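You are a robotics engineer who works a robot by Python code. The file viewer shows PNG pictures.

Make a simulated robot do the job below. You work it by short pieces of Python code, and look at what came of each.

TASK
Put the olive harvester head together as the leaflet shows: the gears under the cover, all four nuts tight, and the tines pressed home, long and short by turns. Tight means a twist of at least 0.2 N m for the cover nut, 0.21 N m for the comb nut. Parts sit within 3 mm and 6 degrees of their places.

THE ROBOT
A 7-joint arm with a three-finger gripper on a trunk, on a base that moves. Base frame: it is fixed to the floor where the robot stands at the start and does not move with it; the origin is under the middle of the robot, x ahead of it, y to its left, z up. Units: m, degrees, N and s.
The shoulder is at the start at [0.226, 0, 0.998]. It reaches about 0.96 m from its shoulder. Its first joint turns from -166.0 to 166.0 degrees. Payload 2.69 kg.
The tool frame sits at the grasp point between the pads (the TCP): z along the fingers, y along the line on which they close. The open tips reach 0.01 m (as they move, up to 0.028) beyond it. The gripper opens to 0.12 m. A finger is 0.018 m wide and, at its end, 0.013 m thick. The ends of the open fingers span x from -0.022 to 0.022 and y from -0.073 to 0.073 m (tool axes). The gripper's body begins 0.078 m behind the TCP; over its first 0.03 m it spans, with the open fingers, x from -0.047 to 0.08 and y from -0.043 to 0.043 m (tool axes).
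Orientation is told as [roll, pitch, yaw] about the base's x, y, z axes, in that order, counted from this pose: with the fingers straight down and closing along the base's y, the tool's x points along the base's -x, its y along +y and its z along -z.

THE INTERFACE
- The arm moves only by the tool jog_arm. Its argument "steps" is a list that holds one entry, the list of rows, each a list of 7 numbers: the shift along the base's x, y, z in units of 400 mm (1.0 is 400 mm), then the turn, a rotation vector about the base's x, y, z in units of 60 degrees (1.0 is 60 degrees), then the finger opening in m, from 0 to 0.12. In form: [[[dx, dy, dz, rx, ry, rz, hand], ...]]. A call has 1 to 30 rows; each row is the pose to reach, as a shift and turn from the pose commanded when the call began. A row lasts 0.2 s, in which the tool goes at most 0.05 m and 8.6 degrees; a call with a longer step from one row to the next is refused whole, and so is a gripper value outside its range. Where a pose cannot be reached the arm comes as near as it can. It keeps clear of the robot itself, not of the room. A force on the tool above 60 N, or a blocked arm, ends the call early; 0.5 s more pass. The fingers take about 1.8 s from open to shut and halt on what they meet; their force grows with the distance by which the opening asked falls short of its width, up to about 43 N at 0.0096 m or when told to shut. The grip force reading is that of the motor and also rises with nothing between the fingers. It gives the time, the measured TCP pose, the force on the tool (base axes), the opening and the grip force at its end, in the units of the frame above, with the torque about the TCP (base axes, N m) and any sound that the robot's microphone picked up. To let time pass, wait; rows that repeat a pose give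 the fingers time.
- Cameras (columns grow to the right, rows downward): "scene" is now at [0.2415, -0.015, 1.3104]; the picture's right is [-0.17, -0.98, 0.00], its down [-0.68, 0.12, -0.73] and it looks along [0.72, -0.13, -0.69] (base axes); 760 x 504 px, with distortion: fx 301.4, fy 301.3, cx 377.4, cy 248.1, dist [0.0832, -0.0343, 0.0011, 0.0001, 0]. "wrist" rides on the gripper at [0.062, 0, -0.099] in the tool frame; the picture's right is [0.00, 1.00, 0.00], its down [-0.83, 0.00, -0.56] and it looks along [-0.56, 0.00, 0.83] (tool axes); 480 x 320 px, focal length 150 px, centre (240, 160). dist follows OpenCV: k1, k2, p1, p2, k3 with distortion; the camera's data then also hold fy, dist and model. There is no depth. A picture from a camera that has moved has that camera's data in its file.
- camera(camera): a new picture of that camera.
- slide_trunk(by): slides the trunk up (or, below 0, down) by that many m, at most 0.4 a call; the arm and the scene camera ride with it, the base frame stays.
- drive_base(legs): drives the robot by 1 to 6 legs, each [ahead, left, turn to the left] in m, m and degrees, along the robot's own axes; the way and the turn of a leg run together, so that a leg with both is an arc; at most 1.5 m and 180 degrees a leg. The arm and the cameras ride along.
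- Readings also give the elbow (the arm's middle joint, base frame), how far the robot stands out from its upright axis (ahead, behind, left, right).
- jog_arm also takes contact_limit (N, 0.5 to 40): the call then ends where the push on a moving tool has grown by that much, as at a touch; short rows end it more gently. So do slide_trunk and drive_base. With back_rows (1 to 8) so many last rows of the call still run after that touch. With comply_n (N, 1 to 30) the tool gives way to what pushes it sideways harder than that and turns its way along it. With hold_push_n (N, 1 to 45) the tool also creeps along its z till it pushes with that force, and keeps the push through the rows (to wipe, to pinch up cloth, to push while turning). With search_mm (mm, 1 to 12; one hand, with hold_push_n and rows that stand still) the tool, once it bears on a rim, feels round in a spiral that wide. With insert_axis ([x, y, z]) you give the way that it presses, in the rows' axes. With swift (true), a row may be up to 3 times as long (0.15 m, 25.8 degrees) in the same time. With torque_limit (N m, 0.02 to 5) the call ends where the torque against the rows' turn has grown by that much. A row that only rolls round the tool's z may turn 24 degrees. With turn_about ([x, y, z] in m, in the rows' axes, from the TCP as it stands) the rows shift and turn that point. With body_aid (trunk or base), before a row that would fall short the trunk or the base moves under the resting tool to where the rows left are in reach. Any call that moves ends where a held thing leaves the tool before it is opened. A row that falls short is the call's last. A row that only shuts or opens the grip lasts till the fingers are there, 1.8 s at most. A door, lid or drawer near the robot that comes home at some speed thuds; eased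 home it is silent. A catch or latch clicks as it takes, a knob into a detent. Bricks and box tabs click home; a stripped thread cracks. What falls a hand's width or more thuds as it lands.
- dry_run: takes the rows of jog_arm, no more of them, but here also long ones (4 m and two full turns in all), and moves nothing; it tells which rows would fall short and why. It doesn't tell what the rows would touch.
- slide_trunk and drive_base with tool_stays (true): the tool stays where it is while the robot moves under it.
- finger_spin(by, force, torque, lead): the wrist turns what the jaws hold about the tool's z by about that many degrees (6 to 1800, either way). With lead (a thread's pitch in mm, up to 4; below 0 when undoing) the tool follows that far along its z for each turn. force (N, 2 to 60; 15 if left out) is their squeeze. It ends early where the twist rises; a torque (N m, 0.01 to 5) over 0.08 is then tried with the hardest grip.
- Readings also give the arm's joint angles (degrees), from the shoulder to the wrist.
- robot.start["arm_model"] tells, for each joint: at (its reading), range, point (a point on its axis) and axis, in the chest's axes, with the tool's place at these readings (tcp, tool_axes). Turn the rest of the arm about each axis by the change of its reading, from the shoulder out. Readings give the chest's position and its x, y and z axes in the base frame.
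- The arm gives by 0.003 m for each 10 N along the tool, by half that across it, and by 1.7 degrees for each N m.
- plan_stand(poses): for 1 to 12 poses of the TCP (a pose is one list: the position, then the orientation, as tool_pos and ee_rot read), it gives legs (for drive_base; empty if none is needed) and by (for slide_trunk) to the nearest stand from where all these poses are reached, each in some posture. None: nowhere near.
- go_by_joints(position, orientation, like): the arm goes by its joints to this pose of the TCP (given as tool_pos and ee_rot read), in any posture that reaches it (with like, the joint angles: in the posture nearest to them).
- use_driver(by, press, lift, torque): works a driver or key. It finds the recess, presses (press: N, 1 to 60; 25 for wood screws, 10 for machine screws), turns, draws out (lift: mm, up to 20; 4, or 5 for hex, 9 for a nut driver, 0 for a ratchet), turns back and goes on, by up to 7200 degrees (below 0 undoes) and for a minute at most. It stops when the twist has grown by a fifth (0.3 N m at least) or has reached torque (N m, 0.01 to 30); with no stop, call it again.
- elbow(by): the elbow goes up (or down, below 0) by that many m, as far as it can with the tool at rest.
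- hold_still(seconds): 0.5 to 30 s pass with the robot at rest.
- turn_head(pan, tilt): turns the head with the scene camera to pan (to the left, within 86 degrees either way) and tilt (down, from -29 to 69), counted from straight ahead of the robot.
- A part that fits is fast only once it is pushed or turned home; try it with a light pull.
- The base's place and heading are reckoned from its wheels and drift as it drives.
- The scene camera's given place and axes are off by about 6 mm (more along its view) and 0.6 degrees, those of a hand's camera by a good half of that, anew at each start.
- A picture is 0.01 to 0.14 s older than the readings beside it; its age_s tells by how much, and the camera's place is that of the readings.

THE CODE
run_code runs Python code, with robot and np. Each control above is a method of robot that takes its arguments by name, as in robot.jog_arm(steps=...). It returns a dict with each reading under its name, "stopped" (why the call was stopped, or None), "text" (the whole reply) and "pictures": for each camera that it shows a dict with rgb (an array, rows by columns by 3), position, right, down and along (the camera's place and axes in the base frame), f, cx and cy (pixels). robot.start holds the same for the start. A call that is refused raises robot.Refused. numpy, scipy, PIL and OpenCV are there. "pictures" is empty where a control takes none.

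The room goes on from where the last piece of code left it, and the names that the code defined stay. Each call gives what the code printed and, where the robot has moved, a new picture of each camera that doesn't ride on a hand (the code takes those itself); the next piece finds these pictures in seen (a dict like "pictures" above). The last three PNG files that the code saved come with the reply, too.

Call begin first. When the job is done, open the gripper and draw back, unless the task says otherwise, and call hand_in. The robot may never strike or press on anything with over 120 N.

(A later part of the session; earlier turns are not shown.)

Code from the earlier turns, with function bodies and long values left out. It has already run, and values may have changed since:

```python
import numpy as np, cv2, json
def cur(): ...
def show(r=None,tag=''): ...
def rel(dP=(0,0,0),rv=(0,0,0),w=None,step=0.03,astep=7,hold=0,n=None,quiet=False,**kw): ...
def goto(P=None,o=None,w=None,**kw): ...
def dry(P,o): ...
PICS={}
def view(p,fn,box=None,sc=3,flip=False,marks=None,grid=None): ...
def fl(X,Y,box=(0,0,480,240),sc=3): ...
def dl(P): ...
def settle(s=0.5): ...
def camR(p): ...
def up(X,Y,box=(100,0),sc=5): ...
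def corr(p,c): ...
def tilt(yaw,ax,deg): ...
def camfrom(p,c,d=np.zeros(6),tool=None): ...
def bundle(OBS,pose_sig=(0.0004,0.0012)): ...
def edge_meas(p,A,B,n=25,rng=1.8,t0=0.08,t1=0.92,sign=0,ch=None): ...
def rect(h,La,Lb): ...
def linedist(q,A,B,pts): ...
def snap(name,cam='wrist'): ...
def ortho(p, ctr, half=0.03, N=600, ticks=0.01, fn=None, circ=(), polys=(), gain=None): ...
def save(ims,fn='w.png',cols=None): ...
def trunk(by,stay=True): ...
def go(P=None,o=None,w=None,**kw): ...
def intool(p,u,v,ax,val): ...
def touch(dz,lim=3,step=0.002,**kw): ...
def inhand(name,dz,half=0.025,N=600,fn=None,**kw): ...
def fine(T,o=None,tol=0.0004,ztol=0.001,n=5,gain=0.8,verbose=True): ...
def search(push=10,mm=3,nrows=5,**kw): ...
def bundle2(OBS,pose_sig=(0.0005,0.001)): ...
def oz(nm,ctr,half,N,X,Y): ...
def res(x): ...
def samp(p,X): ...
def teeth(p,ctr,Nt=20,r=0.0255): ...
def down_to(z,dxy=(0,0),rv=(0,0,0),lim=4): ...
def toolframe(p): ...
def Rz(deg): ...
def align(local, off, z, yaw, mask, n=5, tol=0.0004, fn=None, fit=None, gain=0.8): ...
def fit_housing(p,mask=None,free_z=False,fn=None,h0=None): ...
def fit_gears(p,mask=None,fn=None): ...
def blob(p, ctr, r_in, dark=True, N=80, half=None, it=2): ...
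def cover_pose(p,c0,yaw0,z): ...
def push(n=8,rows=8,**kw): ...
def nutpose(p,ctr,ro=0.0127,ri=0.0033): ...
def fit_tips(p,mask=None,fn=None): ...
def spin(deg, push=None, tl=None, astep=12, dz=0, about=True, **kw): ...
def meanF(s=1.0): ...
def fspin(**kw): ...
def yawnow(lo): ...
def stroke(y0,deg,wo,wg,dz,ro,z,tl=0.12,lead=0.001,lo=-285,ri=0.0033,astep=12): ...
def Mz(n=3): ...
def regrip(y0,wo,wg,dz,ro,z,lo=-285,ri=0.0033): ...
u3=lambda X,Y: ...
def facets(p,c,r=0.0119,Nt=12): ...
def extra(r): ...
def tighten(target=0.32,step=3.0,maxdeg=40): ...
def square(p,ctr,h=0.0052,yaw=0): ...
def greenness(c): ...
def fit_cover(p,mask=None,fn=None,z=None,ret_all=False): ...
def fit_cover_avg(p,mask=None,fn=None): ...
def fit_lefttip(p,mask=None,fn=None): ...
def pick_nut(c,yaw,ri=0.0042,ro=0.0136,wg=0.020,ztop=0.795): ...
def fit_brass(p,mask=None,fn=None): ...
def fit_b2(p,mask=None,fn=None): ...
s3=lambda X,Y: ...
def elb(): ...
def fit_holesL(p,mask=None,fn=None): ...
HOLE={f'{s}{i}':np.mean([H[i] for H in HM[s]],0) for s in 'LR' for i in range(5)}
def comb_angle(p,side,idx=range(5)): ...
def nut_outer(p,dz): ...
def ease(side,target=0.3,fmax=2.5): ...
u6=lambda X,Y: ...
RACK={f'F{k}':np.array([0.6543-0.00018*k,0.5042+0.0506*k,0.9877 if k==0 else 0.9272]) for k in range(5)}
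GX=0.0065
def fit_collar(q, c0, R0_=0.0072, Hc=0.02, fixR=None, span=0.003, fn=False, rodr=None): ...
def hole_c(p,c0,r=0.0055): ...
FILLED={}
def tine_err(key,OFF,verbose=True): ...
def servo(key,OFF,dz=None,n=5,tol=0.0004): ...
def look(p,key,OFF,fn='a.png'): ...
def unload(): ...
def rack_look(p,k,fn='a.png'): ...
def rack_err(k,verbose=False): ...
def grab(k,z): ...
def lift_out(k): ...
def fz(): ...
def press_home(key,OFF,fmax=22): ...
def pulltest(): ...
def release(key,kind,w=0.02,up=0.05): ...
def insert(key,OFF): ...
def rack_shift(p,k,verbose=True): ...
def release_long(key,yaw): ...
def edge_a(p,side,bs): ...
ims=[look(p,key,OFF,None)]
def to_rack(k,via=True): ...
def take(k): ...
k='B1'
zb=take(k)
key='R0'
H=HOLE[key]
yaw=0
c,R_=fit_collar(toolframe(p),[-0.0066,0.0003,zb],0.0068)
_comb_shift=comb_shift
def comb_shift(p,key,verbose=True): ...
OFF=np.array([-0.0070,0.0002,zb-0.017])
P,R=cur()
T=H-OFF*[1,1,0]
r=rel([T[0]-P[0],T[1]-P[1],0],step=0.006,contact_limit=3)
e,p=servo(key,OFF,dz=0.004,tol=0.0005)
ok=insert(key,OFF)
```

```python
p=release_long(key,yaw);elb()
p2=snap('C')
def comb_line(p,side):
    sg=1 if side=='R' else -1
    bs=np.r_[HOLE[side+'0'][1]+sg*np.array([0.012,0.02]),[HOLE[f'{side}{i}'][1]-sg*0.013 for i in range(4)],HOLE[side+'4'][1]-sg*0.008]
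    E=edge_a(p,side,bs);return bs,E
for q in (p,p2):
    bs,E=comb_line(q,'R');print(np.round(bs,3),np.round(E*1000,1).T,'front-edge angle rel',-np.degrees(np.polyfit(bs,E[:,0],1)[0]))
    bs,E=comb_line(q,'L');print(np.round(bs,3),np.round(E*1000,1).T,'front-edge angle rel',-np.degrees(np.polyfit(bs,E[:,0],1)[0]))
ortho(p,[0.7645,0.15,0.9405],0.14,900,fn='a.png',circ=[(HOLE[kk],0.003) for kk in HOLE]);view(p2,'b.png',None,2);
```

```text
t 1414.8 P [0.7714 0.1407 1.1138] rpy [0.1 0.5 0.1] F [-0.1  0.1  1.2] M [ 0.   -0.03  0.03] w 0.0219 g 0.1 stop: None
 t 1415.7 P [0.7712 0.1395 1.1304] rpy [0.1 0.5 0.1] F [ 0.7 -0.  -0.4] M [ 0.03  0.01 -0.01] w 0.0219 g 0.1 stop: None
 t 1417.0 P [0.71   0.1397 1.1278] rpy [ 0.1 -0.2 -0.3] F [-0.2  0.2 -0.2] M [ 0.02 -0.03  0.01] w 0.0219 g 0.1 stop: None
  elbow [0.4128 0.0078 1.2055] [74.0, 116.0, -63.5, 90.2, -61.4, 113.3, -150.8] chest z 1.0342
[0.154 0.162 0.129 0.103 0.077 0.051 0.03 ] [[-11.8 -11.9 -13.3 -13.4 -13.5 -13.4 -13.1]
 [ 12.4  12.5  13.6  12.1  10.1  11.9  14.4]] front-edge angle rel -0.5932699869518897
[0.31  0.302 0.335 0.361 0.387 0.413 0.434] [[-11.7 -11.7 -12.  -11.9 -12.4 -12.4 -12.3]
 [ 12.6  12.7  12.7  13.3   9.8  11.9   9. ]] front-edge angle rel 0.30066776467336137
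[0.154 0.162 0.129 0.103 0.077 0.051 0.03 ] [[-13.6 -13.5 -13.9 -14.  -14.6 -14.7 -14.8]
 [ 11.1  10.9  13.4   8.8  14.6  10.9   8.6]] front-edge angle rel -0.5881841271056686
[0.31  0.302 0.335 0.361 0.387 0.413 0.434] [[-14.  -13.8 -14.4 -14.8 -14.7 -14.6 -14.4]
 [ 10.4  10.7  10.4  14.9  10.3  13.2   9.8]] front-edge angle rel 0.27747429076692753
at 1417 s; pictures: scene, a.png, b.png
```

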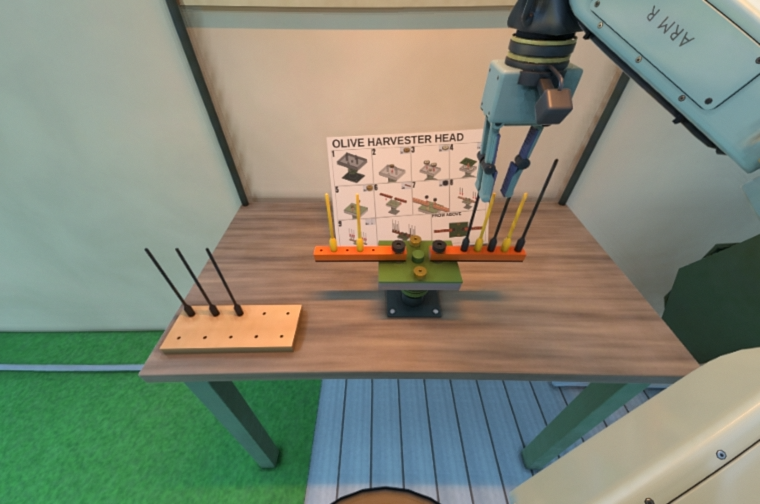

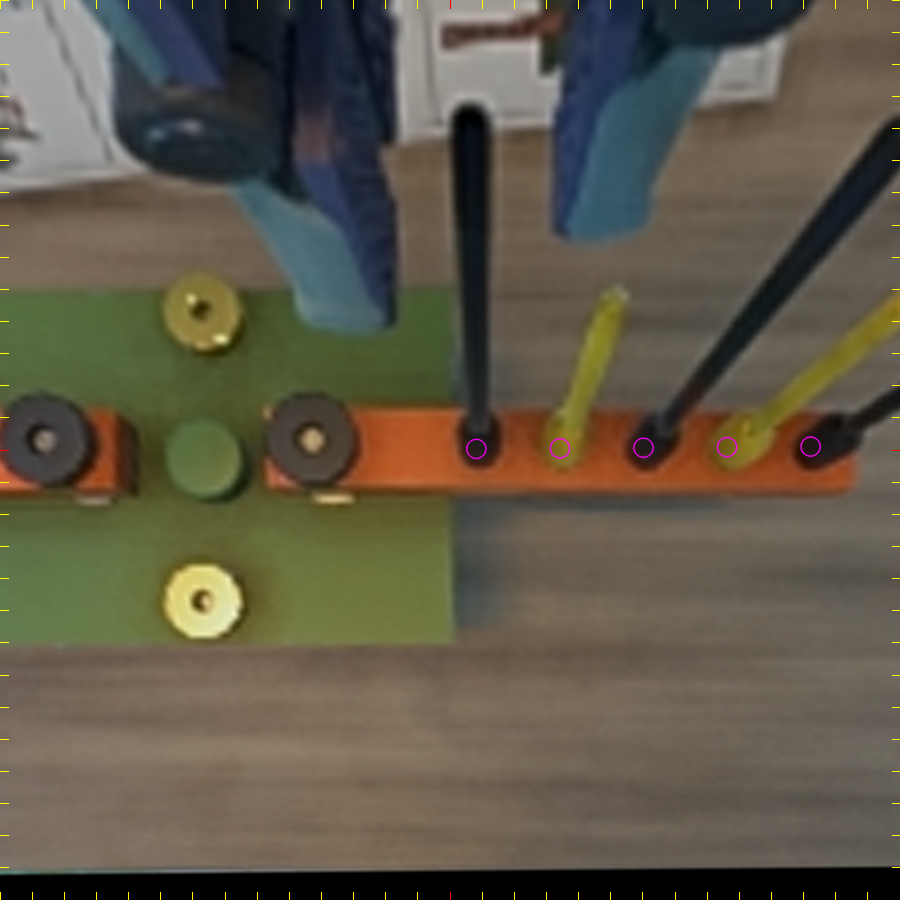

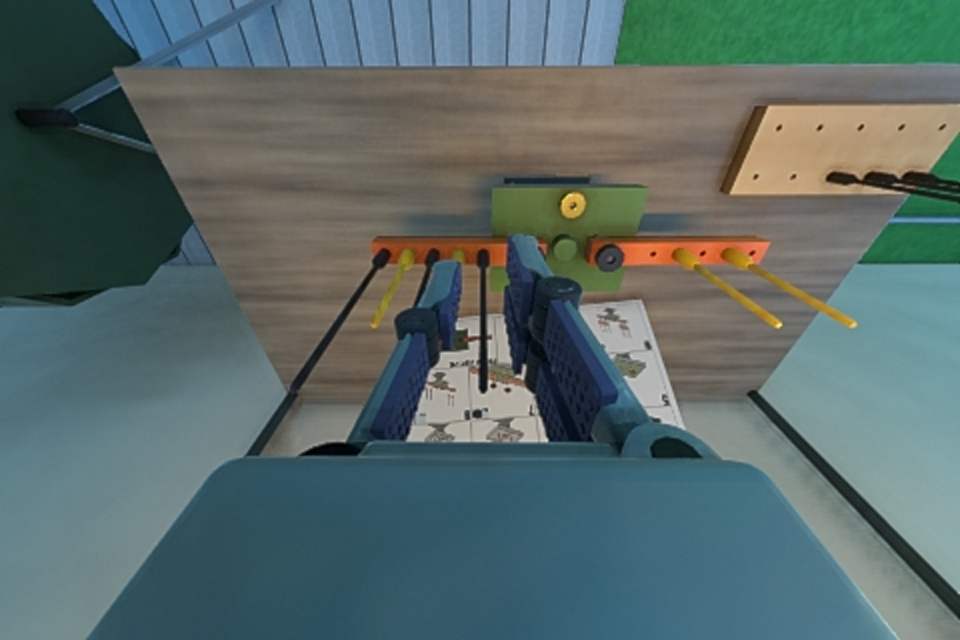

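```python
k='B2';to_rack(k);zb=take(k)
key='L4';H=HOLE[key];yaw=0
def to_left(key,zb):
    H=HOLE[key];T=H-np.array([-0.0066,0,0])
    go([0.68,T[1]+0.03,1.135],[0,0,-30]);go([0.71,T[1],1.14],[0,0,0])
    go([0.73,T[1],1.147],[0,0,0],step=0.01);settle();elb()
    P,R=cur();assert P[2]>1.143
    p=snap('A');c,R_=fit_collar(toolframe(p),[-0.0066,0.0003,zb],0.0068);c2,_=fit_collar(toolframe(p),[-0.0066,0.0003,zb],0.0068,fixR=0.0068);print(c,R_,c2)
    OFF=np.r_[((c+c2)/2)[:2],zb-0.017];look(p,key,OFF);return OFF
OFF=to_left(key,zb)
```

```text
t 1418.2 P [0.6815 0.1694 1.1208] rpy [ -0.    0.2 -25.1] F [-0.2  0.6 -0.3] M [-0.02 -0.01 -0.01] w 0.0237 g 0.0 stop: None
 t 1420.1 P [0.6519 0.3503 1.0989] rpy [ -0.1  -0.1 -59.6] F [-0.2 -1.2 -0.1] M [ 0.05  0.   -0.01] w 0.0237 g 0.1 stop: None
 t 1422.3 P [0.6537 0.5991 1.0807] rpy [ -0.2   0.  -90.1] F [-0.3 -0.  -0.6] M [-0.02 -0.01 -0.01] w 0.0237 g 0.0 stop: None
 t 1423.1 P [0.7105 0.5985 1.0588] rpy [  0.2  -0.1 -90.2] F [-0.7  0.4  0. ] M [0.   0.   0.01] w 0.0237 g 0.0 stop: None
 t 1423.9 P [0.7097 0.5995 1.0371] rpy [  0.3   0.  -89.8] F [ 0.5  0.  -0.6] M [ 0.02 -0.   -0.01] w 0.0237 g 0.1 stop: None
  elbow [0.618  0.2622 1.187 ] [14.1, 113.7, -77.7, 88.8, -66.3, 101.6, -10.2] chest z 1.0344
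    [('F2', [-0.3, 0.1]), ('F3', [-0.4, -0.2]), ('B3', [-1.2, -0.9]), ('B4', [-1.0, -0.2])]
 rack err [-0.6 -0.7]
 t 1427.5 P [0.7077 0.601  0.9772] rpy [  0.3   0.  -89.8] F [-1.   0.8 -0.7] M [ 0.03 -0.04  0.  ] w 0.0237 g 0.1 stop: None
    [('F2', [-1.5, 1.7]), ('F3', [-1.4, 1.7]), ('B3', [-1.6, 1.4]), ('B4', [-1.6, 0.5])]
 rack err [ 0.7 -0.2]
  elbow [0.6255 0.25   1.1603] [15.4, 109.6, -81.4, 94.7, -69.9, 96.5, -8.1] chest z 1.0344
 t 1429.3 P [0.7077 0.601  0.9773] rpy [  0.3   0.  -89.8] F [-0.8 -0.5  0. ] M [0.01 0.   0.  ] w 0.0056 g 41.5 stop: None
 t 1431.0 P [0.7085 0.5999 1.008 ] rpy [  0.3   0.  -89.8] F [-0.2  0.1  0.1] M [0.01 0.03 0.01] w 0.0056 g 41.7 stop: None
zb -0.1772999999999999
 t 1431.9 P [0.7068 0.5995 1.0586] rpy [ -0.2   0.  -89.7] F [-0.  -1.2 -1. ] M [0.02 0.01 0.01] w 0.0056 g 41.6 stop: None
 t 1433.2 P [0.6416 0.6005 1.1207] rpy [  0.    0.  -90.3] F [-0.4 -0.8 -0.6] M [-0.01  0.03 -0.01] w 0.0056 g 41.7 stop: None
 t 1435.5 P [0.6799 0.4548 1.1328] rpy [  0.1   0.  -30.2] F [-0.2  0.1 -0.2] M [-0.01  0.03  0.02] w 0.0056 g 41.2 stop: None
 t 1436.9 P [0.7083 0.4274 1.1427] rpy [-0.4  0.1  0.2] F [ 0.2 -0.1  0.3] M [-0.04 -0.01  0.  ] w 0.0056 g 41.8 stop: None
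 t 1437.8 P [0.7317 0.4254 1.1481] rpy [0.1 0.2 0.3] F [ 0.3 -0.7  0.2] M [ 0.02 -0.02 -0.01] w 0.0056 g 41.7 stop: None
  elbow [0.567  0.1507 1.212 ] [35.3, 117.2, -63.2, 86.1, -61.5, 115.5, -115.8] chest z 1.0336
[-0.0064 -0.0001 -0.1773] 0.006402960901130496 [-0.0059 -0.0002 -0.1773]
at 1438 s; pictures: scene, b.png, a.png
```

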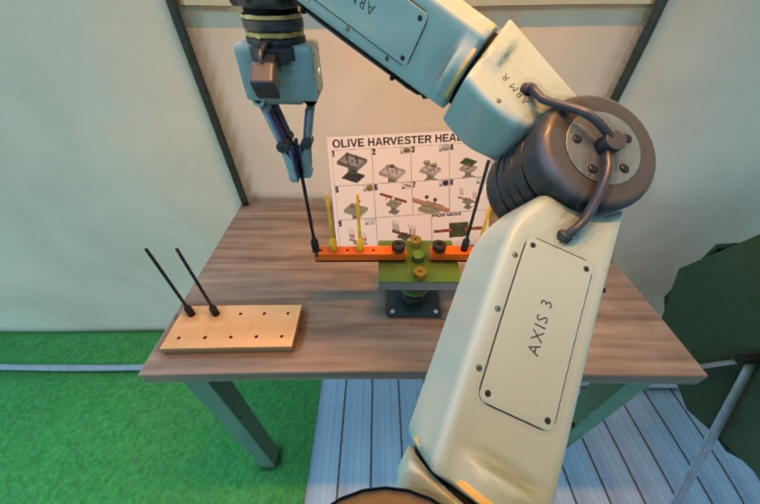

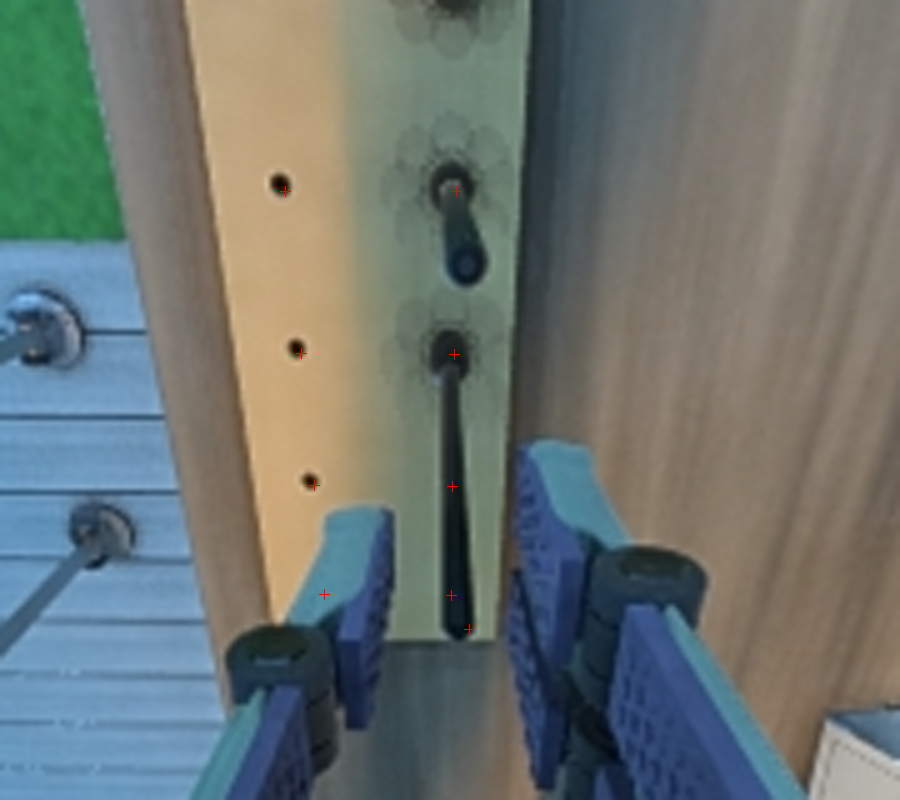

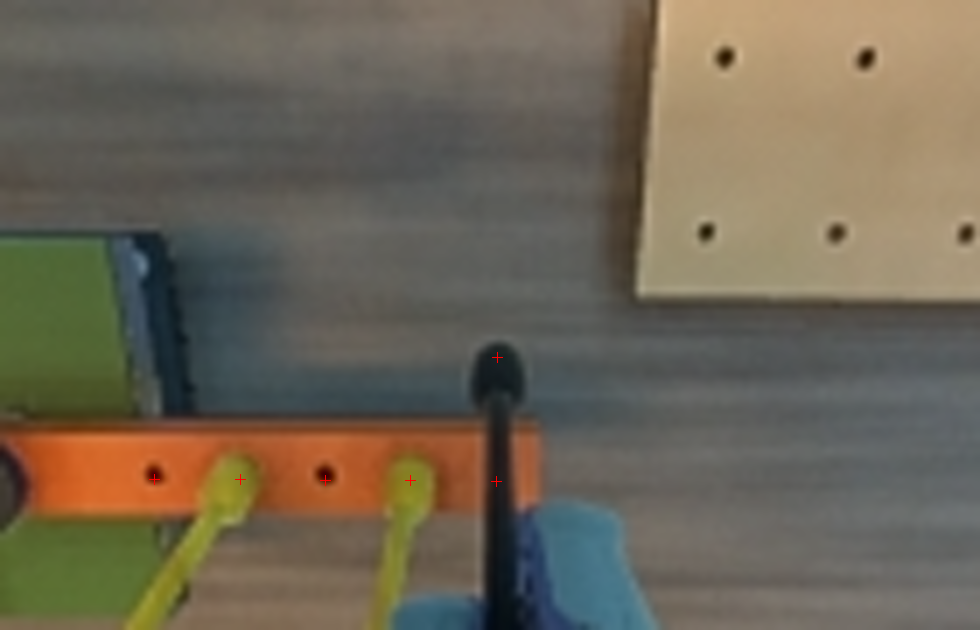

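```python
def move_in(key,OFF):
    e,p=tine_err(key,OFF);r=rel([e[0],e[1],0],step=0.006,contact_limit=3);assert not r['stopped']
    e,p=servo(key,OFF,dz=0.004,tol=0.0005);look(p,key,OFF,'b.png');return e,p
HOLE_L_keep={k_:HOLE[k_].copy() for k_ in HOLE}
p=PICS['A'];ang,Hs=comb_angle(p,'L',[0,2]);print(ang)
bs,E=comb_line(p,'L');print(np.round(E*1000,1).T,-np.degrees(np.polyfit(bs,E[:,0],1)[0]))
e,p=move_in(key,OFF)
bs,E=comb_line(p,'L');print(np.round(E*1000,1).T,comb_shift(p,key))
ok=insert(key,OFF);print(ok)
```

```text
0.5642579158684863
[[-13.4 -13.4 -13.6 -13.7 -13.8 -14.  -14.1]
 [ 11.1  11.2   9.6  11.1  10.7  11.    9.2]] 0.3226891597804161
    [('L0', [-1.3, 0.2]), ('L2', [-1.5, 0.1])]
 t 1440.2 P [0.7686 0.4231 1.1479] rpy [0.1 0.2 0.2] F [ 0.2 -0.1 -1.1] M [ 0.   -0.01  0.03] w 0.0056 g 41.2 stop: None
    [('L0', [-1.2, -2.1]), ('L2', [-1.3, -2.2])]
 err [  0.4   0.4 -13.1]
 err [-0.2  0.9 -2.7]
 err [ 0.3 -0.6 -4.6]
 err [ 0.2 -0.5 -3.4]
    [('L0', [-1.9, 0.4]), ('L2', [-1.9, 0.0])]
[[-14.  -13.9 -15.1 -14.5 -14.6 -15.1 -14.7]
 [ 10.5  10.5  13.1  10.7  10.3  11.3   8.3]] [-0.0019  0.0002  0.    ]
 pre [ 0.2 -0.5 -3.4]
 t 1444.3 P [0.7697 0.4254 1.1256] rpy [0.1 0.2 0.2] F [0.3 0.1 1.5] M [-0.04  0.02  0.03] w 0.0056 g 41.0 stop: None
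 in [-0.5 -0.   9.2]
 start [-0.4 -0.   9.2]
 t 1445.4 P [0.7684 0.4252 1.1199] rpy [ 0.1 -0.1  0.2] F [1.1 0.5 4.3] M [-0.03 -0.03 -0.04] w 0.0056 g 41.5 stop: None
 mid [-0.6  0.1 14.9]
 t 1445.9 P [0.7681 0.4254 1.1194] rpy [ 0.1 -0.1  0.2] F [-0.2 -1.3  5.7] M [-0.06 -0.04 -0.02] w 0.0056 g 41.3 stop: None
 t 1446.7 P [0.7683 0.4262 1.1191] rpy [ 0.2 -0.1  0.3] F [-0.7  0.4  8.1] M [-0.04 -0.03 -0.02] w 0.0056 g 41.1 stop: None
 t 1447.2 P [0.768  0.4258 1.1176] rpy [ 0.2 -0.1  0.3] F [ 0.1 -0.6 11.2] M [-0.03  0.04 -0.02] w 0.0056 g 41.5 stop: None
 t 1447.9 P [0.7679 0.4249 1.1141] rpy [0.3 0.  0.3] F [0.3 0.2 9. ] M [-0.05  0.05 -0.02] w 0.0056 g 41.2 stop: None heard: snap
 t 1448.4 P [0.7679 0.4252 1.1136] rpy [ 0.2 -0.   0.3] F [-0.1 -0.3 13.1] M [-0.13  0.07 -0.02] w 0.0056 g 41.4 stop: None
 snapped True
 t 1449.2 P [0.7683 0.4253 1.1145] rpy [0.2 0.1 0.2] F [-0.4 -1.2 -2.4] M [-0.01  0.01 -0.01] w 0.0056 g 41.4 stop: None
 t 1449.7 P [0.77   0.4258 1.1153] rpy [0.2 0.2 0.2] F [-0.5  0.1 -4.6] M [-0.06 -0.02  0.03] w 0.0056 g 41.2 stop: None
 pull holds True
 t 1450.3 P [0.7673 0.4249 1.1142] rpy [-0.1 -0.2  0.3] F [0.2 0.4 0.7] M [-0.   -0.07 -0.01] w 0.0056 g 41.5 stop: None
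 end [-0.2 -0.3 20.6]
True
at 1450 s; pictures: scene, b.png, a.png
```

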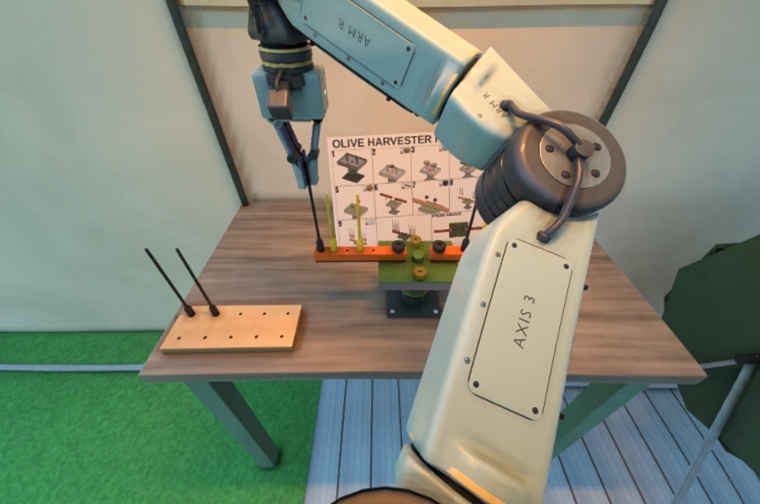

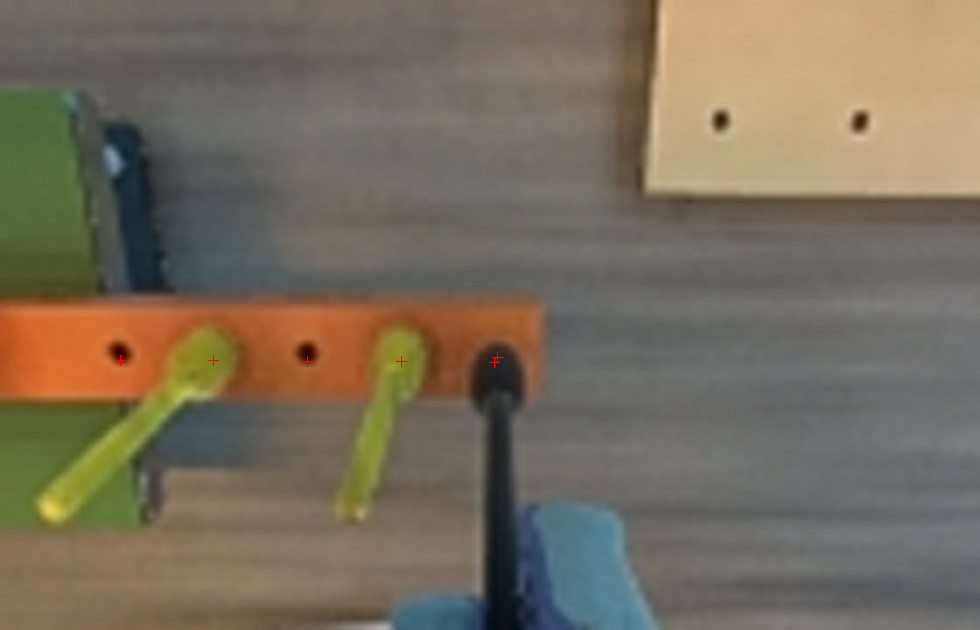

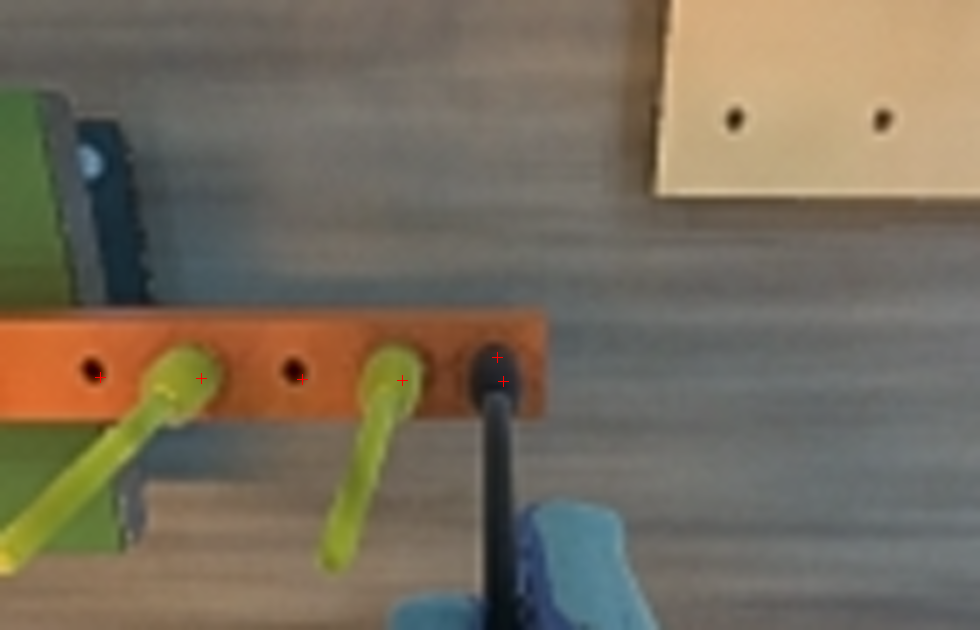

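```python
p=release_long(key,0);P,R=cur();go([0.665,P[1],1.125],[0,0,0])
k='B3';to_rack(k,via=False);zb=take(k)
key='L2';OFF=to_left(key,zb)
```

```text
t 1451.5 P [0.7673 0.4248 1.1142] rpy [ 0.6 -0.1  0.3] F [-0.3  0.4 -0.5] M [-0.    0.01 -0.03] w 0.0221 g 0.1 stop: None
 t 1452.4 P [0.7682 0.4251 1.1314] rpy [ 0.6 -0.1  0.2] F [ 0.3 -0.7  0. ] M [-0.    0.03  0.02] w 0.0221 g 0.1 stop: None
 t 1453.9 P [0.7102 0.4253 1.1327] rpy [-0.5 -0.1 -0.3] F [ 0.3 -0.7  0.7] M [-0.01 -0.02 -0.05] w 0.0221 g 0.0 stop: None
 t 1454.8 P [0.6635 0.4257 1.1226] rpy [ 0.1 -0.1  0.2] F [-0.2  0.3 -0.4] M [0.03 0.04 0.03] w 0.0221 g 0.0 stop: None
 t 1458.2 P [0.6564 0.6501 1.0815] rpy [  0.1   0.3 -90.2] F [ 0.6  0.4 -0.8] M [-0.02  0.02 -0.02] w 0.0238 g 0.0 stop: None
 t 1458.9 P [0.709  0.6503 1.0593] rpy [ -0.2   0.2 -90.1] F [ 0.3  0.5 -0.2] M [ 0.02 -0.    0.01] w 0.0238 g 0.0 stop: None
 t 1459.7 P [0.7082 0.6487 1.0342] rpy [ -0.1  -0.3 -89.6] F [ 0.7 -1.   0.1] M [-0.01  0.01  0.02] w 0.0238 g 0.1 stop: None
  elbow [0.6219 0.3103 1.1865] [5.6, 113.7, -80.9, 82.1, -67.5, 101.8, -9.4] chest z 1.0362
    [('F3', [-0.0, -0.7]), ('F4', [-0.3, -1.2]), ('B4', [-0.7, -1.7])]
 rack err [ 1.2 -0.2]
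 t 1463.8 P [0.7115 0.6491 0.9768] rpy [  0.3  -0.3 -89.6] F [-0.9 -0.7  0.1] M [ 0.    0.02 -0.01] w 0.0238 g 0.0 stop: None
    [('F3', [-0.1, -0.6]), ('F4', [-0.3, -0.9]), ('B4', [-0.5, -1.0])]
 rack err [-2.1 -0. ]
 rack err [0.6 0.2]
  elbow [0.6307 0.2998 1.1583] [7.1, 109.7, -84.0, 87.7, -70.8, 96.6, -7.2] chest z 1.0362
 t 1466.2 P [0.708  0.6493 0.9756] rpy [  0.3  -0.3 -89.6] F [ 0.2  0.6 -0.5] M [ 0.01 -0.01 -0.01] w 0.0056 g 41.7 stop: None
 t 1467.8 P [0.7078 0.6495 1.0086] rpy [  0.4  -0.3 -89.8] F [0.2 0.2 0.8] M [-0.02  0.   -0.01] w 0.0056 g 41.2 stop: None
zb -0.17559999999999998
 t 1468.7 P [0.7073 0.6488 1.0593] rpy [  0.   -0.2 -90.1] F [ 0.5  0.  -0.1] M [-0.01 -0.    0.  ] w 0.0056 g 41.6 stop: None
 t 1470.0 P [0.6401 0.6505 1.1191] rpy [ -0.2   0.2 -89.8] F [ 0.7  0.5 -0.6] M [-0.06  0.04 -0.01] w 0.0056 g 41.1 stop: None
 t 1472.3 P [0.6805 0.4023 1.1347] rpy [  0.    0.1 -30. ] F [0.5 1.  0. ] M [-0.02  0.01 -0.03] w 0.0056 g 41.3 stop: None
 t 1473.7 P [0.7112 0.3744 1.1405] rpy [ 0.1 -0.1 -0.1] F [-0.9  0.1  0.2] M [-0.01 -0.    0.  ] w 0.0056 g 41.8 stop: None
 t 1474.6 P [0.7299 0.3732 1.1484] rpy [ 0.1  0.  -0.1] F [0.1 0.7 0.1] M [0.03 0.   0.01] w 0.0056 g 41.2 stop: None
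  elbow [0.5415 0.1117 1.2146] [43.5, 117.6, -62.1, 88.7, -60.0, 115.1, -120.4] chest z 1.0329
[-0.0077 -0.0002 -0.1756] 0.006460491347996679 [-0.0073 -0.0002 -0.1756]
at 1475 s; pictures: scene, b.png, a.png
```

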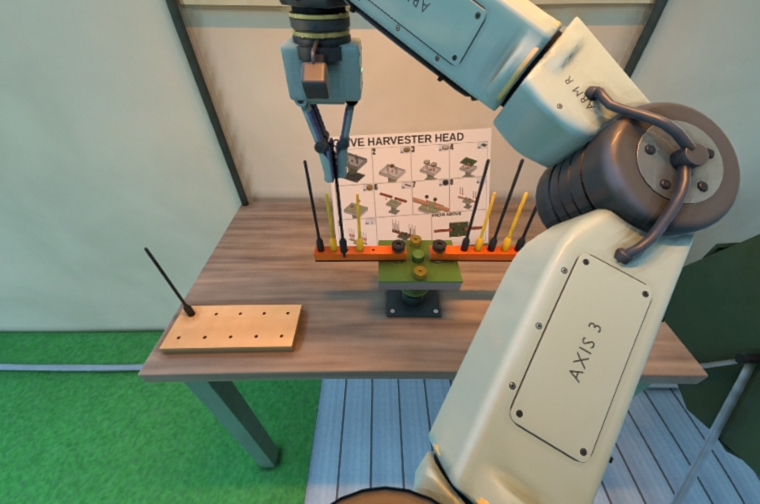

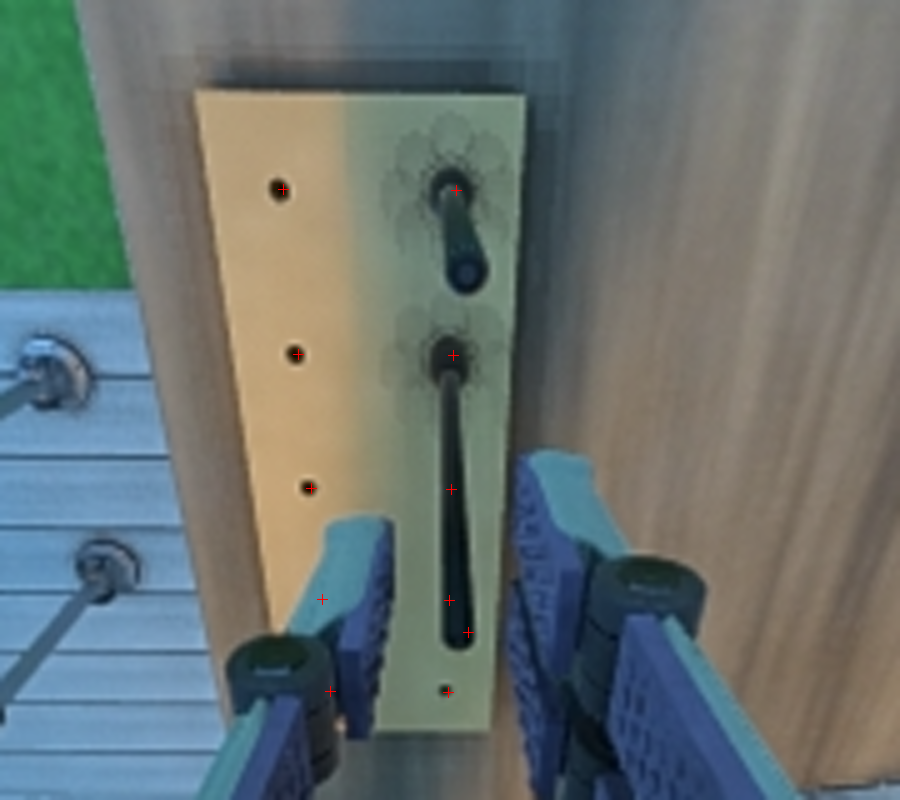

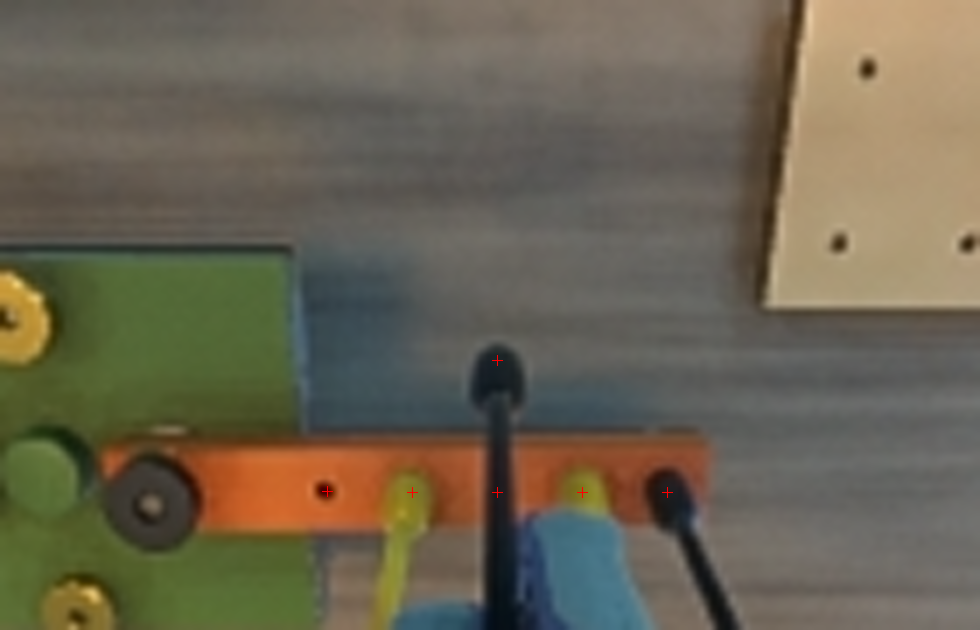

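```python
p=PICS['A'];bs,E=comb_line(p,'L');ang=-np.degrees(np.polyfit(bs,E[:,0],1)[0]);print(np.round(E*1000,1).T,ang)
ang=np.clip(ang,-0.6,0.6)
for i in range(1,5):HOLE[f'L{i}']=HOLE[f'L{i}']-[np.tan(np.radians(ang))*0.026*i,0,0]
e,p=move_in(key,OFF)
ok=insert(key,OFF);print(ok)
```

```text
[[-13.  -12.9 -13.6 -14.  -14.  -14.7 -14. ]
 [ 12.4  12.6  12.1  11.4   9.   12.6  11.9]] 0.6115527318850811
    [('L0', [-0.3, -0.6])]
 t 1477.0 P [0.7683 0.3737 1.1472] rpy [ 0.1  0.  -0.1] F [ 0.2  0.1 -1.3] M [-0.01  0.08 -0.05] w 0.0056 g 41.4 stop: None
    [('L0', [-1.6, -0.4])]
 err [  0.6  -0.4 -14.1]
 err [ 0.2  0.8 -4. ]
 err [ 0.   0.8 -3.9]
 err [ 0.2 -0.6 -5. ]
 err [-1.1 -0.5 -4.5]
 pre [ 0.1 -0.4 -3.9]
 t 1482.4 P [0.7693 0.3743 1.1236] rpy [ 0.  -0.2 -0.1] F [-0.1 -0.4 -0.8] M [-0.06 -0.06  0.  ] w 0.0056 g 41.7 stop: stopped in row 10: the force on the tool changed by as much as was asked; the commanded pose now lies on the row's line, as far along as the tool got
 in [-0.6 -0.3  9.5]
 start [-0.6 -0.4  9.5]
 t 1483.6 P [0.7685 0.3725 1.121 ] rpy [ 0.1 -0.3 -0.1] F [-0.5  0.3  3. ] M [ 0.02 -0.06  0.02] w 0.0056 g 40.7 stop: None
 mid [-0.3 -0.3 12.1]
 t 1484.2 P [0.7688 0.3738 1.1194] rpy [ 0.1  0.  -0.1] F [-0.1 -0.1  6.4] M [-0.01 -0.02  0.  ] w 0.0056 g 41.7 stop: None
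 t 1484.7 P [0.7699 0.374  1.1181] rpy [ 0.1  0.  -0.1] F [ 0.3 -0.9  9.5] M [-0.03  0.07  0.01] w 0.0056 g 41.3 stop: None
 t 1485.3 P [0.77   0.3741 1.1176] rpy [ 0.1  0.  -0.1] F [-0.1  0.2  9.8] M [-0.03  0.1   0.03] w 0.0056 g 41.8 stop: None
 t 1486.1 P [0.7699 0.3735 1.1146] rpy [-0.1  0.  -0.1] F [ 0.7 -0.3  8.3] M [-0.03 -0.02 -0.01] w 0.0056 g 41.2 stop: None heard: snap
 t 1486.9 P [0.7682 0.3742 1.1136] rpy [ 0.   0.  -0.1] F [ 0.1  0.1 10.2] M [ 0.01 -0.02  0.02] w 0.0056 g 41.2 stop: None
 t 1487.6 P [0.7682 0.3745 1.1135] rpy [ 0.   0.  -0.1] F [ 0.3 -0.3 15.1] M [-0.04  0.04  0.  ] w 0.0056 g 41.4 stop: None
 snapped True
 t 1488.3 P [0.7699 0.3741 1.1152] rpy [ 0.1  0.2 -0.2] F [-0.1 -0.4 -2.8] M [-0.02  0.01 -0.03] w 0.0056 g 41.7 stop: None
 t 1488.8 P [0.7703 0.374  1.1154] rpy [ 0.1  0.3 -0.2] F [-0.6  0.7 -4.4] M [ 0.01  0.07 -0.01] w 0.0056 g 41.8 stop: None
 pull holds True
 t 1489.3 P [0.7701 0.3742 1.1153] rpy [ 0.   0.2 -0.2] F [1.  0.7 0.2] M [-0.05  0.03 -0.02] w 0.0056 g 41.1 stop: None
 end [ 0.5 -0.2 17.8]
True
at 1489 s; pictures: scene, b.png, a.png
```

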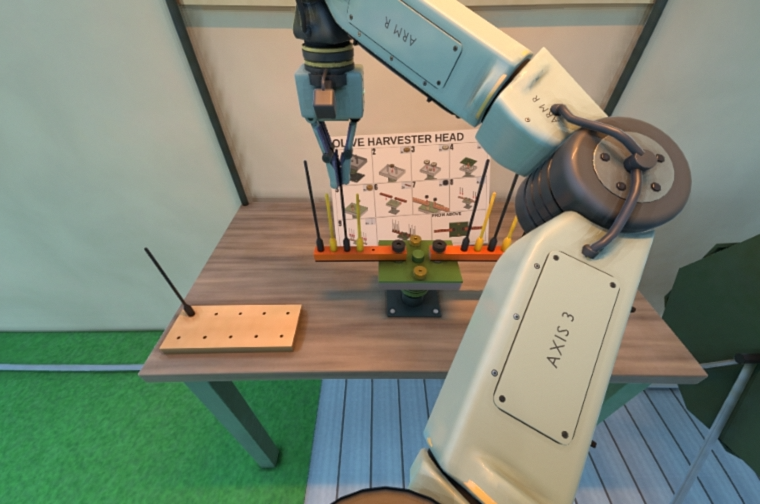

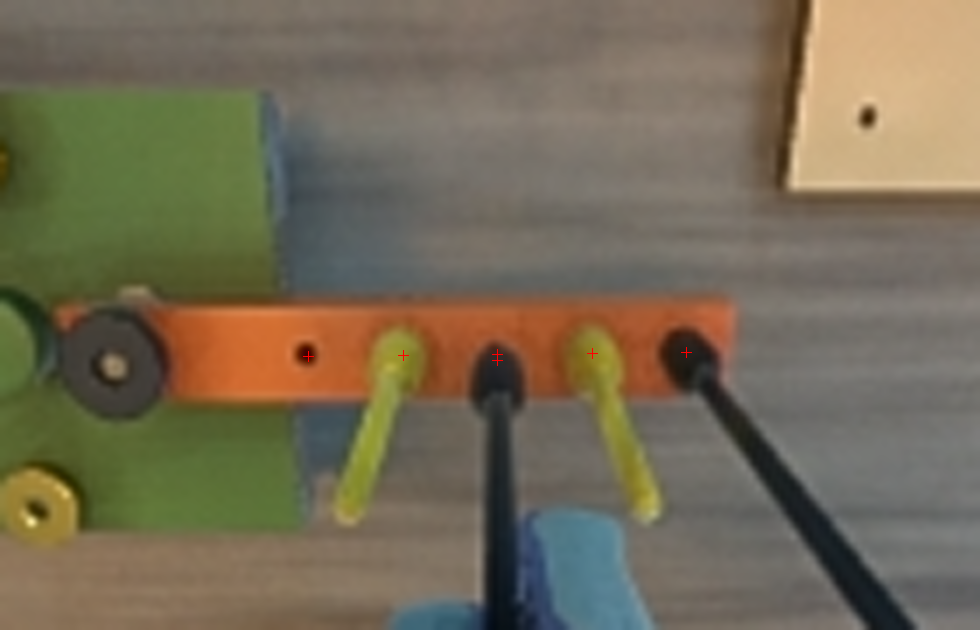

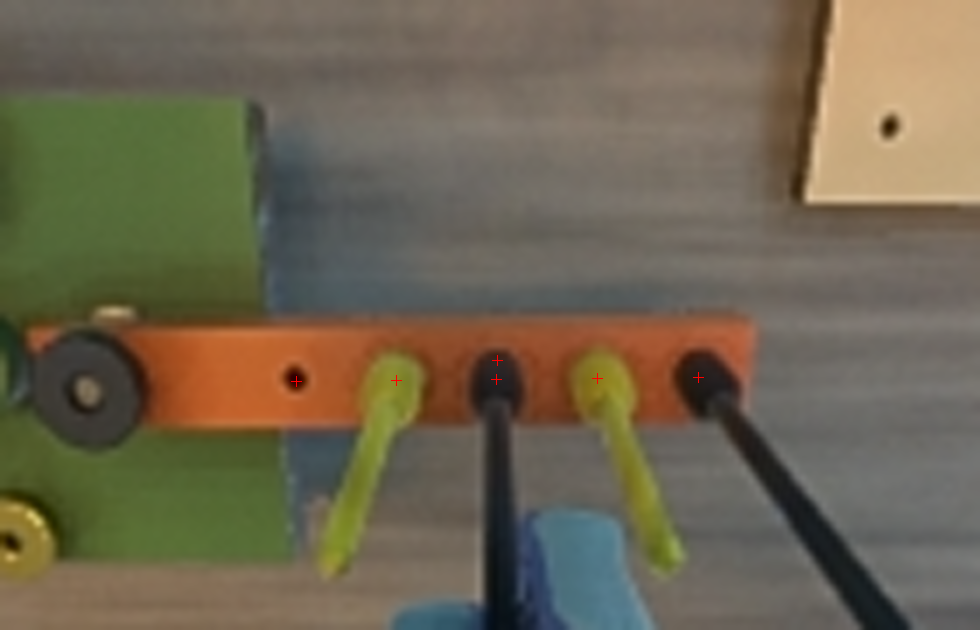

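```python
p=release_long(key,0);P,R=cur();go([0.665,P[1],1.125],[0,0,0])
k='B4';to_rack(k,via=False);zb=take(k)
key='L0';OFF=to_left(key,zb)
```

```text
t 1490.5 P [0.7697 0.3741 1.113 ] rpy [ 0.   0.2 -0.2] F [ 0.9 -0.5  0.3] M [ 0.03 -0.03 -0.02] w 0.0221 g 0.0 stop: None
 t 1491.4 P [0.7683 0.3728 1.1302] rpy [ 0.1  0.2 -0.2] F [ 0.  -1.1  0.6] M [-0.02  0.04  0.02] w 0.0221 g 0.1 stop: None
 t 1493.0 P [0.7094 0.3747 1.1312] rpy [-0.1 -0.3  0.3] F [ 0.4 -0.2  0.3] M [-0.01 -0.02 -0.03] w 0.0221 g 0.0 stop: None
 t 1493.8 P [0.6639 0.3725 1.1234] rpy [-0.3 -0.  -0.2] F [ 0.1 -0.7  0. ] M [-0.01 -0.   -0.02] w 0.0221 g 0.0 stop: None
 t 1496.9 P [0.657  0.7013 1.0813] rpy [  0.    0.2 -89.8] F [-0.1 -0.3  0. ] M [0.03 0.   0.01] w 0.0241 g 0.0 stop: None
 t 1497.8 P [0.7095 0.7012 1.0595] rpy [  0.2   0.  -90.2] F [0.8 0.3 0.2] M [0.01 0.   0.  ] w 0.0241 g 0.0 stop: None
 t 1498.5 P [0.7091 0.6995 1.034 ] rpy [ -0.1  -0.1 -89.8] F [0.3 1.1 0.4] M [-0.01  0.01  0.  ] w 0.0241 g 0.1 stop: None
  elbow [0.619  0.3622 1.1779] [-3.6, 113.2, -83.4, 72.5, -69.2, 102.6, -10.1] chest z 1.0344
    [('F4', [-1.6, -2.7])]
 rack err [-0.9 -1.6]
 t 1502.4 P [0.7075 0.7004 0.9771] rpy [ -0.1  -0.1 -89.7] F [-0.7 -0.7  0. ] M [-0.01 -0.02  0.  ] w 0.0241 g 0.2 stop: None
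    [('F4', [-1.1, -1.1])]
 rack err [ 0.9 -0.8]
 rack err [-0.6 -0.7]
 rack err [0.3 0.6]
  elbow [0.6279 0.3499 1.1533] [-1.4, 109.1, -85.8, 78.9, -71.7, 97.5, -7.6] chest z 1.0344
 t 1505.0 P [0.7085 0.6988 0.9766] rpy [ -0.1  -0.1 -89.7] F [ 0.8 -0.1  0.4] M [ 0.   -0.01 -0.01] w 0.0056 g 41.6 stop: None
 t 1506.6 P [0.7093 0.6979 1.0081] rpy [ -0.1   0.  -89.8] F [-0.5  0.2  0.2] M [ 0.02  0.03 -0.02] w 0.0056 g 41.4 stop: None
zb -0.17659999999999998
 t 1507.5 P [0.7075 0.6986 1.059 ] rpy [  0.3   0.1 -90.2] F [-0.1 -0.6 -0.7] M [ 0.04 -0.    0.  ] w 0.0056 g 41.8 stop: None
 t 1508.7 P [0.6401 0.6971 1.1236] rpy [  0.2  -0.4 -90.2] F [0.4 0.1 1.1] M [-0.01 -0.01  0.  ] w 0.0056 g 41.3 stop: None
 t 1511.6 P [0.6797 0.3523 1.1333] rpy [ -0.5   0.2 -29.6] F [-0.3  0.5 -0.7] M [-0.02 -0.01 -0.02] w 0.0056 g 41.7 stop: None
 t 1513.1 P [0.7118 0.3212 1.1386] rpy [-0.2  0.   0. ] F [0.2 0.3 0.2] M [-0.03 -0.01  0.01] w 0.0056 g 41.8 stop: None
 t 1514.2 P [0.7285 0.3222 1.1473] rpy [ 0.4 -0.2  0. ] F [ 0.4 -0.4  0.6] M [ 0.   -0.03  0.02] w 0.0056 g 41.7 stop: None
  elbow [0.5167 0.0833 1.2099] [50.5, 116.5, -60.8, 89.9, -60.2, 115.4, -126.0] chest z 1.0329
[-0.0069  0.0001 -0.1766] 0.006243355648587124 [-0.0062  0.0003 -0.1766]
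at 1515 s; pictures: scene, b.png, a.png
```

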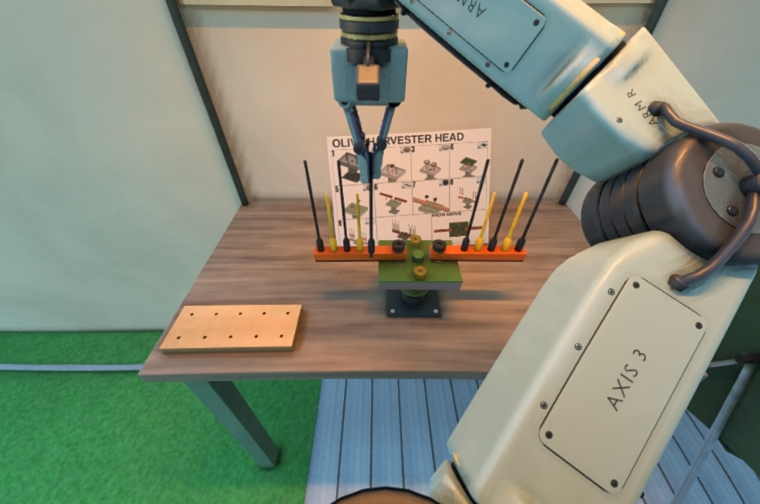

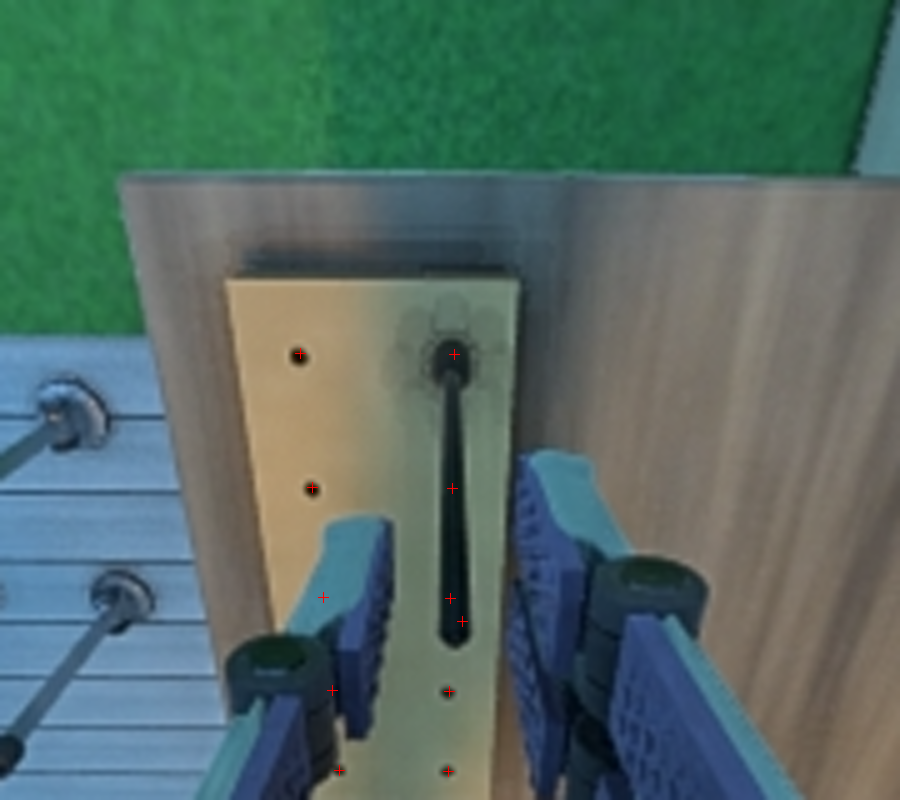

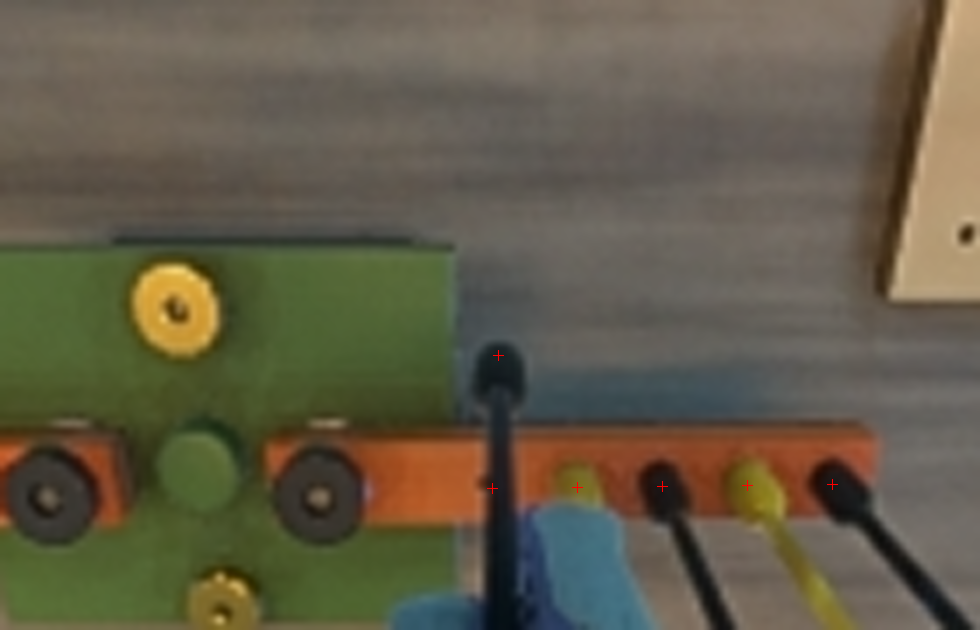

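```python
H=HOLE[key];P,R=cur();T=H-OFF*[1,1,0]
r=rel([T[0]-P[0]-0.001,T[1]-P[1],0],step=0.006,contact_limit=3);assert not r['stopped']
e,p=servo(key,OFF,dz=0.004,tol=0.0005);print(comb_shift(p,key));look(p,key,OFF,'b.png')
assert np.hypot(*e[:2])<0.0015
ok=insert(key,OFF);print(ok)
```

```text
t 1516.7 P [0.7697 0.3225 1.1479] rpy [ 0.3 -0.3 -0. ] F [ 0.7  0.7 -0.6] M [-0.02 -0.01 -0.02] w 0.0056 g 41.5 stop: None
    edges [[-13.1, 11.7], [-13.1, 11.5], [-13.1, 11.5]] collars [[1.3, 0.8], [-0.2, 0.3], [-0.5, -0.4]]
 err [ -1.1  -1.6 -13.8]
 err [-0.9  0.5 -3.2]
 err [ 0.1 -1.  -4.1]
 err [ 0.  -0.3 -3.6]
    edges [[-14.2, 10.0], [-14.1, 9.9], [-14.1, 9.8]] collars [[-1.9, -1.2], [-1.5, -0.4], [-1.9, -0.9]]
[-0.0021 -0.0009  0.    ]
 pre [ 0.  -0.3 -3.6]
 t 1520.7 P [0.7687 0.3192 1.1244] rpy [ 0.4 -0.1 -0.2] F [2.2 0.1 2.4] M [ 0.03 -0.11  0.01] w 0.0056 g 41.2 stop: None
 in [-0.   0.1  9.7]
 start [-0.   0.1  9.7]
 t 1521.7 P [0.768  0.3213 1.12  ] rpy [ 0.4 -0.1 -0. ] F [ 0.2 -0.3  3.8] M [-0.04  0.01 -0.01] w 0.0056 g 41.8 stop: None
 mid [ 0.9 -0.3 14.1]
 t 1522.8 P [0.7694 0.32   1.1192] rpy [ 0.5  0.3 -0. ] F [ 0.3 -0.4  7.1] M [ 0.05  0.07 -0.01] w 0.0056 g 42.0 stop: None
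 t 1523.3 P [0.769  0.3207 1.1181] rpy [ 0.3 -0.1 -0.1] F [ 0.5  0.  11. ] M [-0.05  0.06 -0.02] w 0.0056 g 41.8 stop: None
 t 1524.2 P [0.769  0.3209 1.1149] rpy [ 0.3  0.  -0.1] F [-0.2 -0.6  9. ] M [-0.08 -0.01  0.  ] w 0.0056 g 41.6 stop: None
 t 1524.7 P [0.768  0.3201 1.1138] rpy [ 0.5  0.  -0. ] F [ 0.5 -0.9  9.8] M [ 0.04  0.09 -0.02] w 0.0056 g 41.1 stop: None heard: snap
 t 1525.2 P [0.7679 0.3203 1.1137] rpy [ 0.4 -0.1 -0. ] F [-0.4 -0.2 13.5] M [-0.07  0.1  -0.01] w 0.0056 g 41.4 stop: None
 snapped True
 t 1526.3 P [0.7684 0.3201 1.1146] rpy [ 0.5  0.2 -0.2] F [-0.5  0.2 -3.2] M [0.05 0.04 0.01] w 0.0056 g 41.2 stop: None
 pull holds True
 t 1526.7 P [0.7683 0.3202 1.1146] rpy [ 0.4  0.1 -0.2] F [0.1 0.4 2.7] M [-0.02  0.07  0.  ] w 0.0056 g 40.7 stop: None
 end [ 0.8 -0.4 19.5]
True
at 1527 s; pictures: scene, b.png, a.png
```

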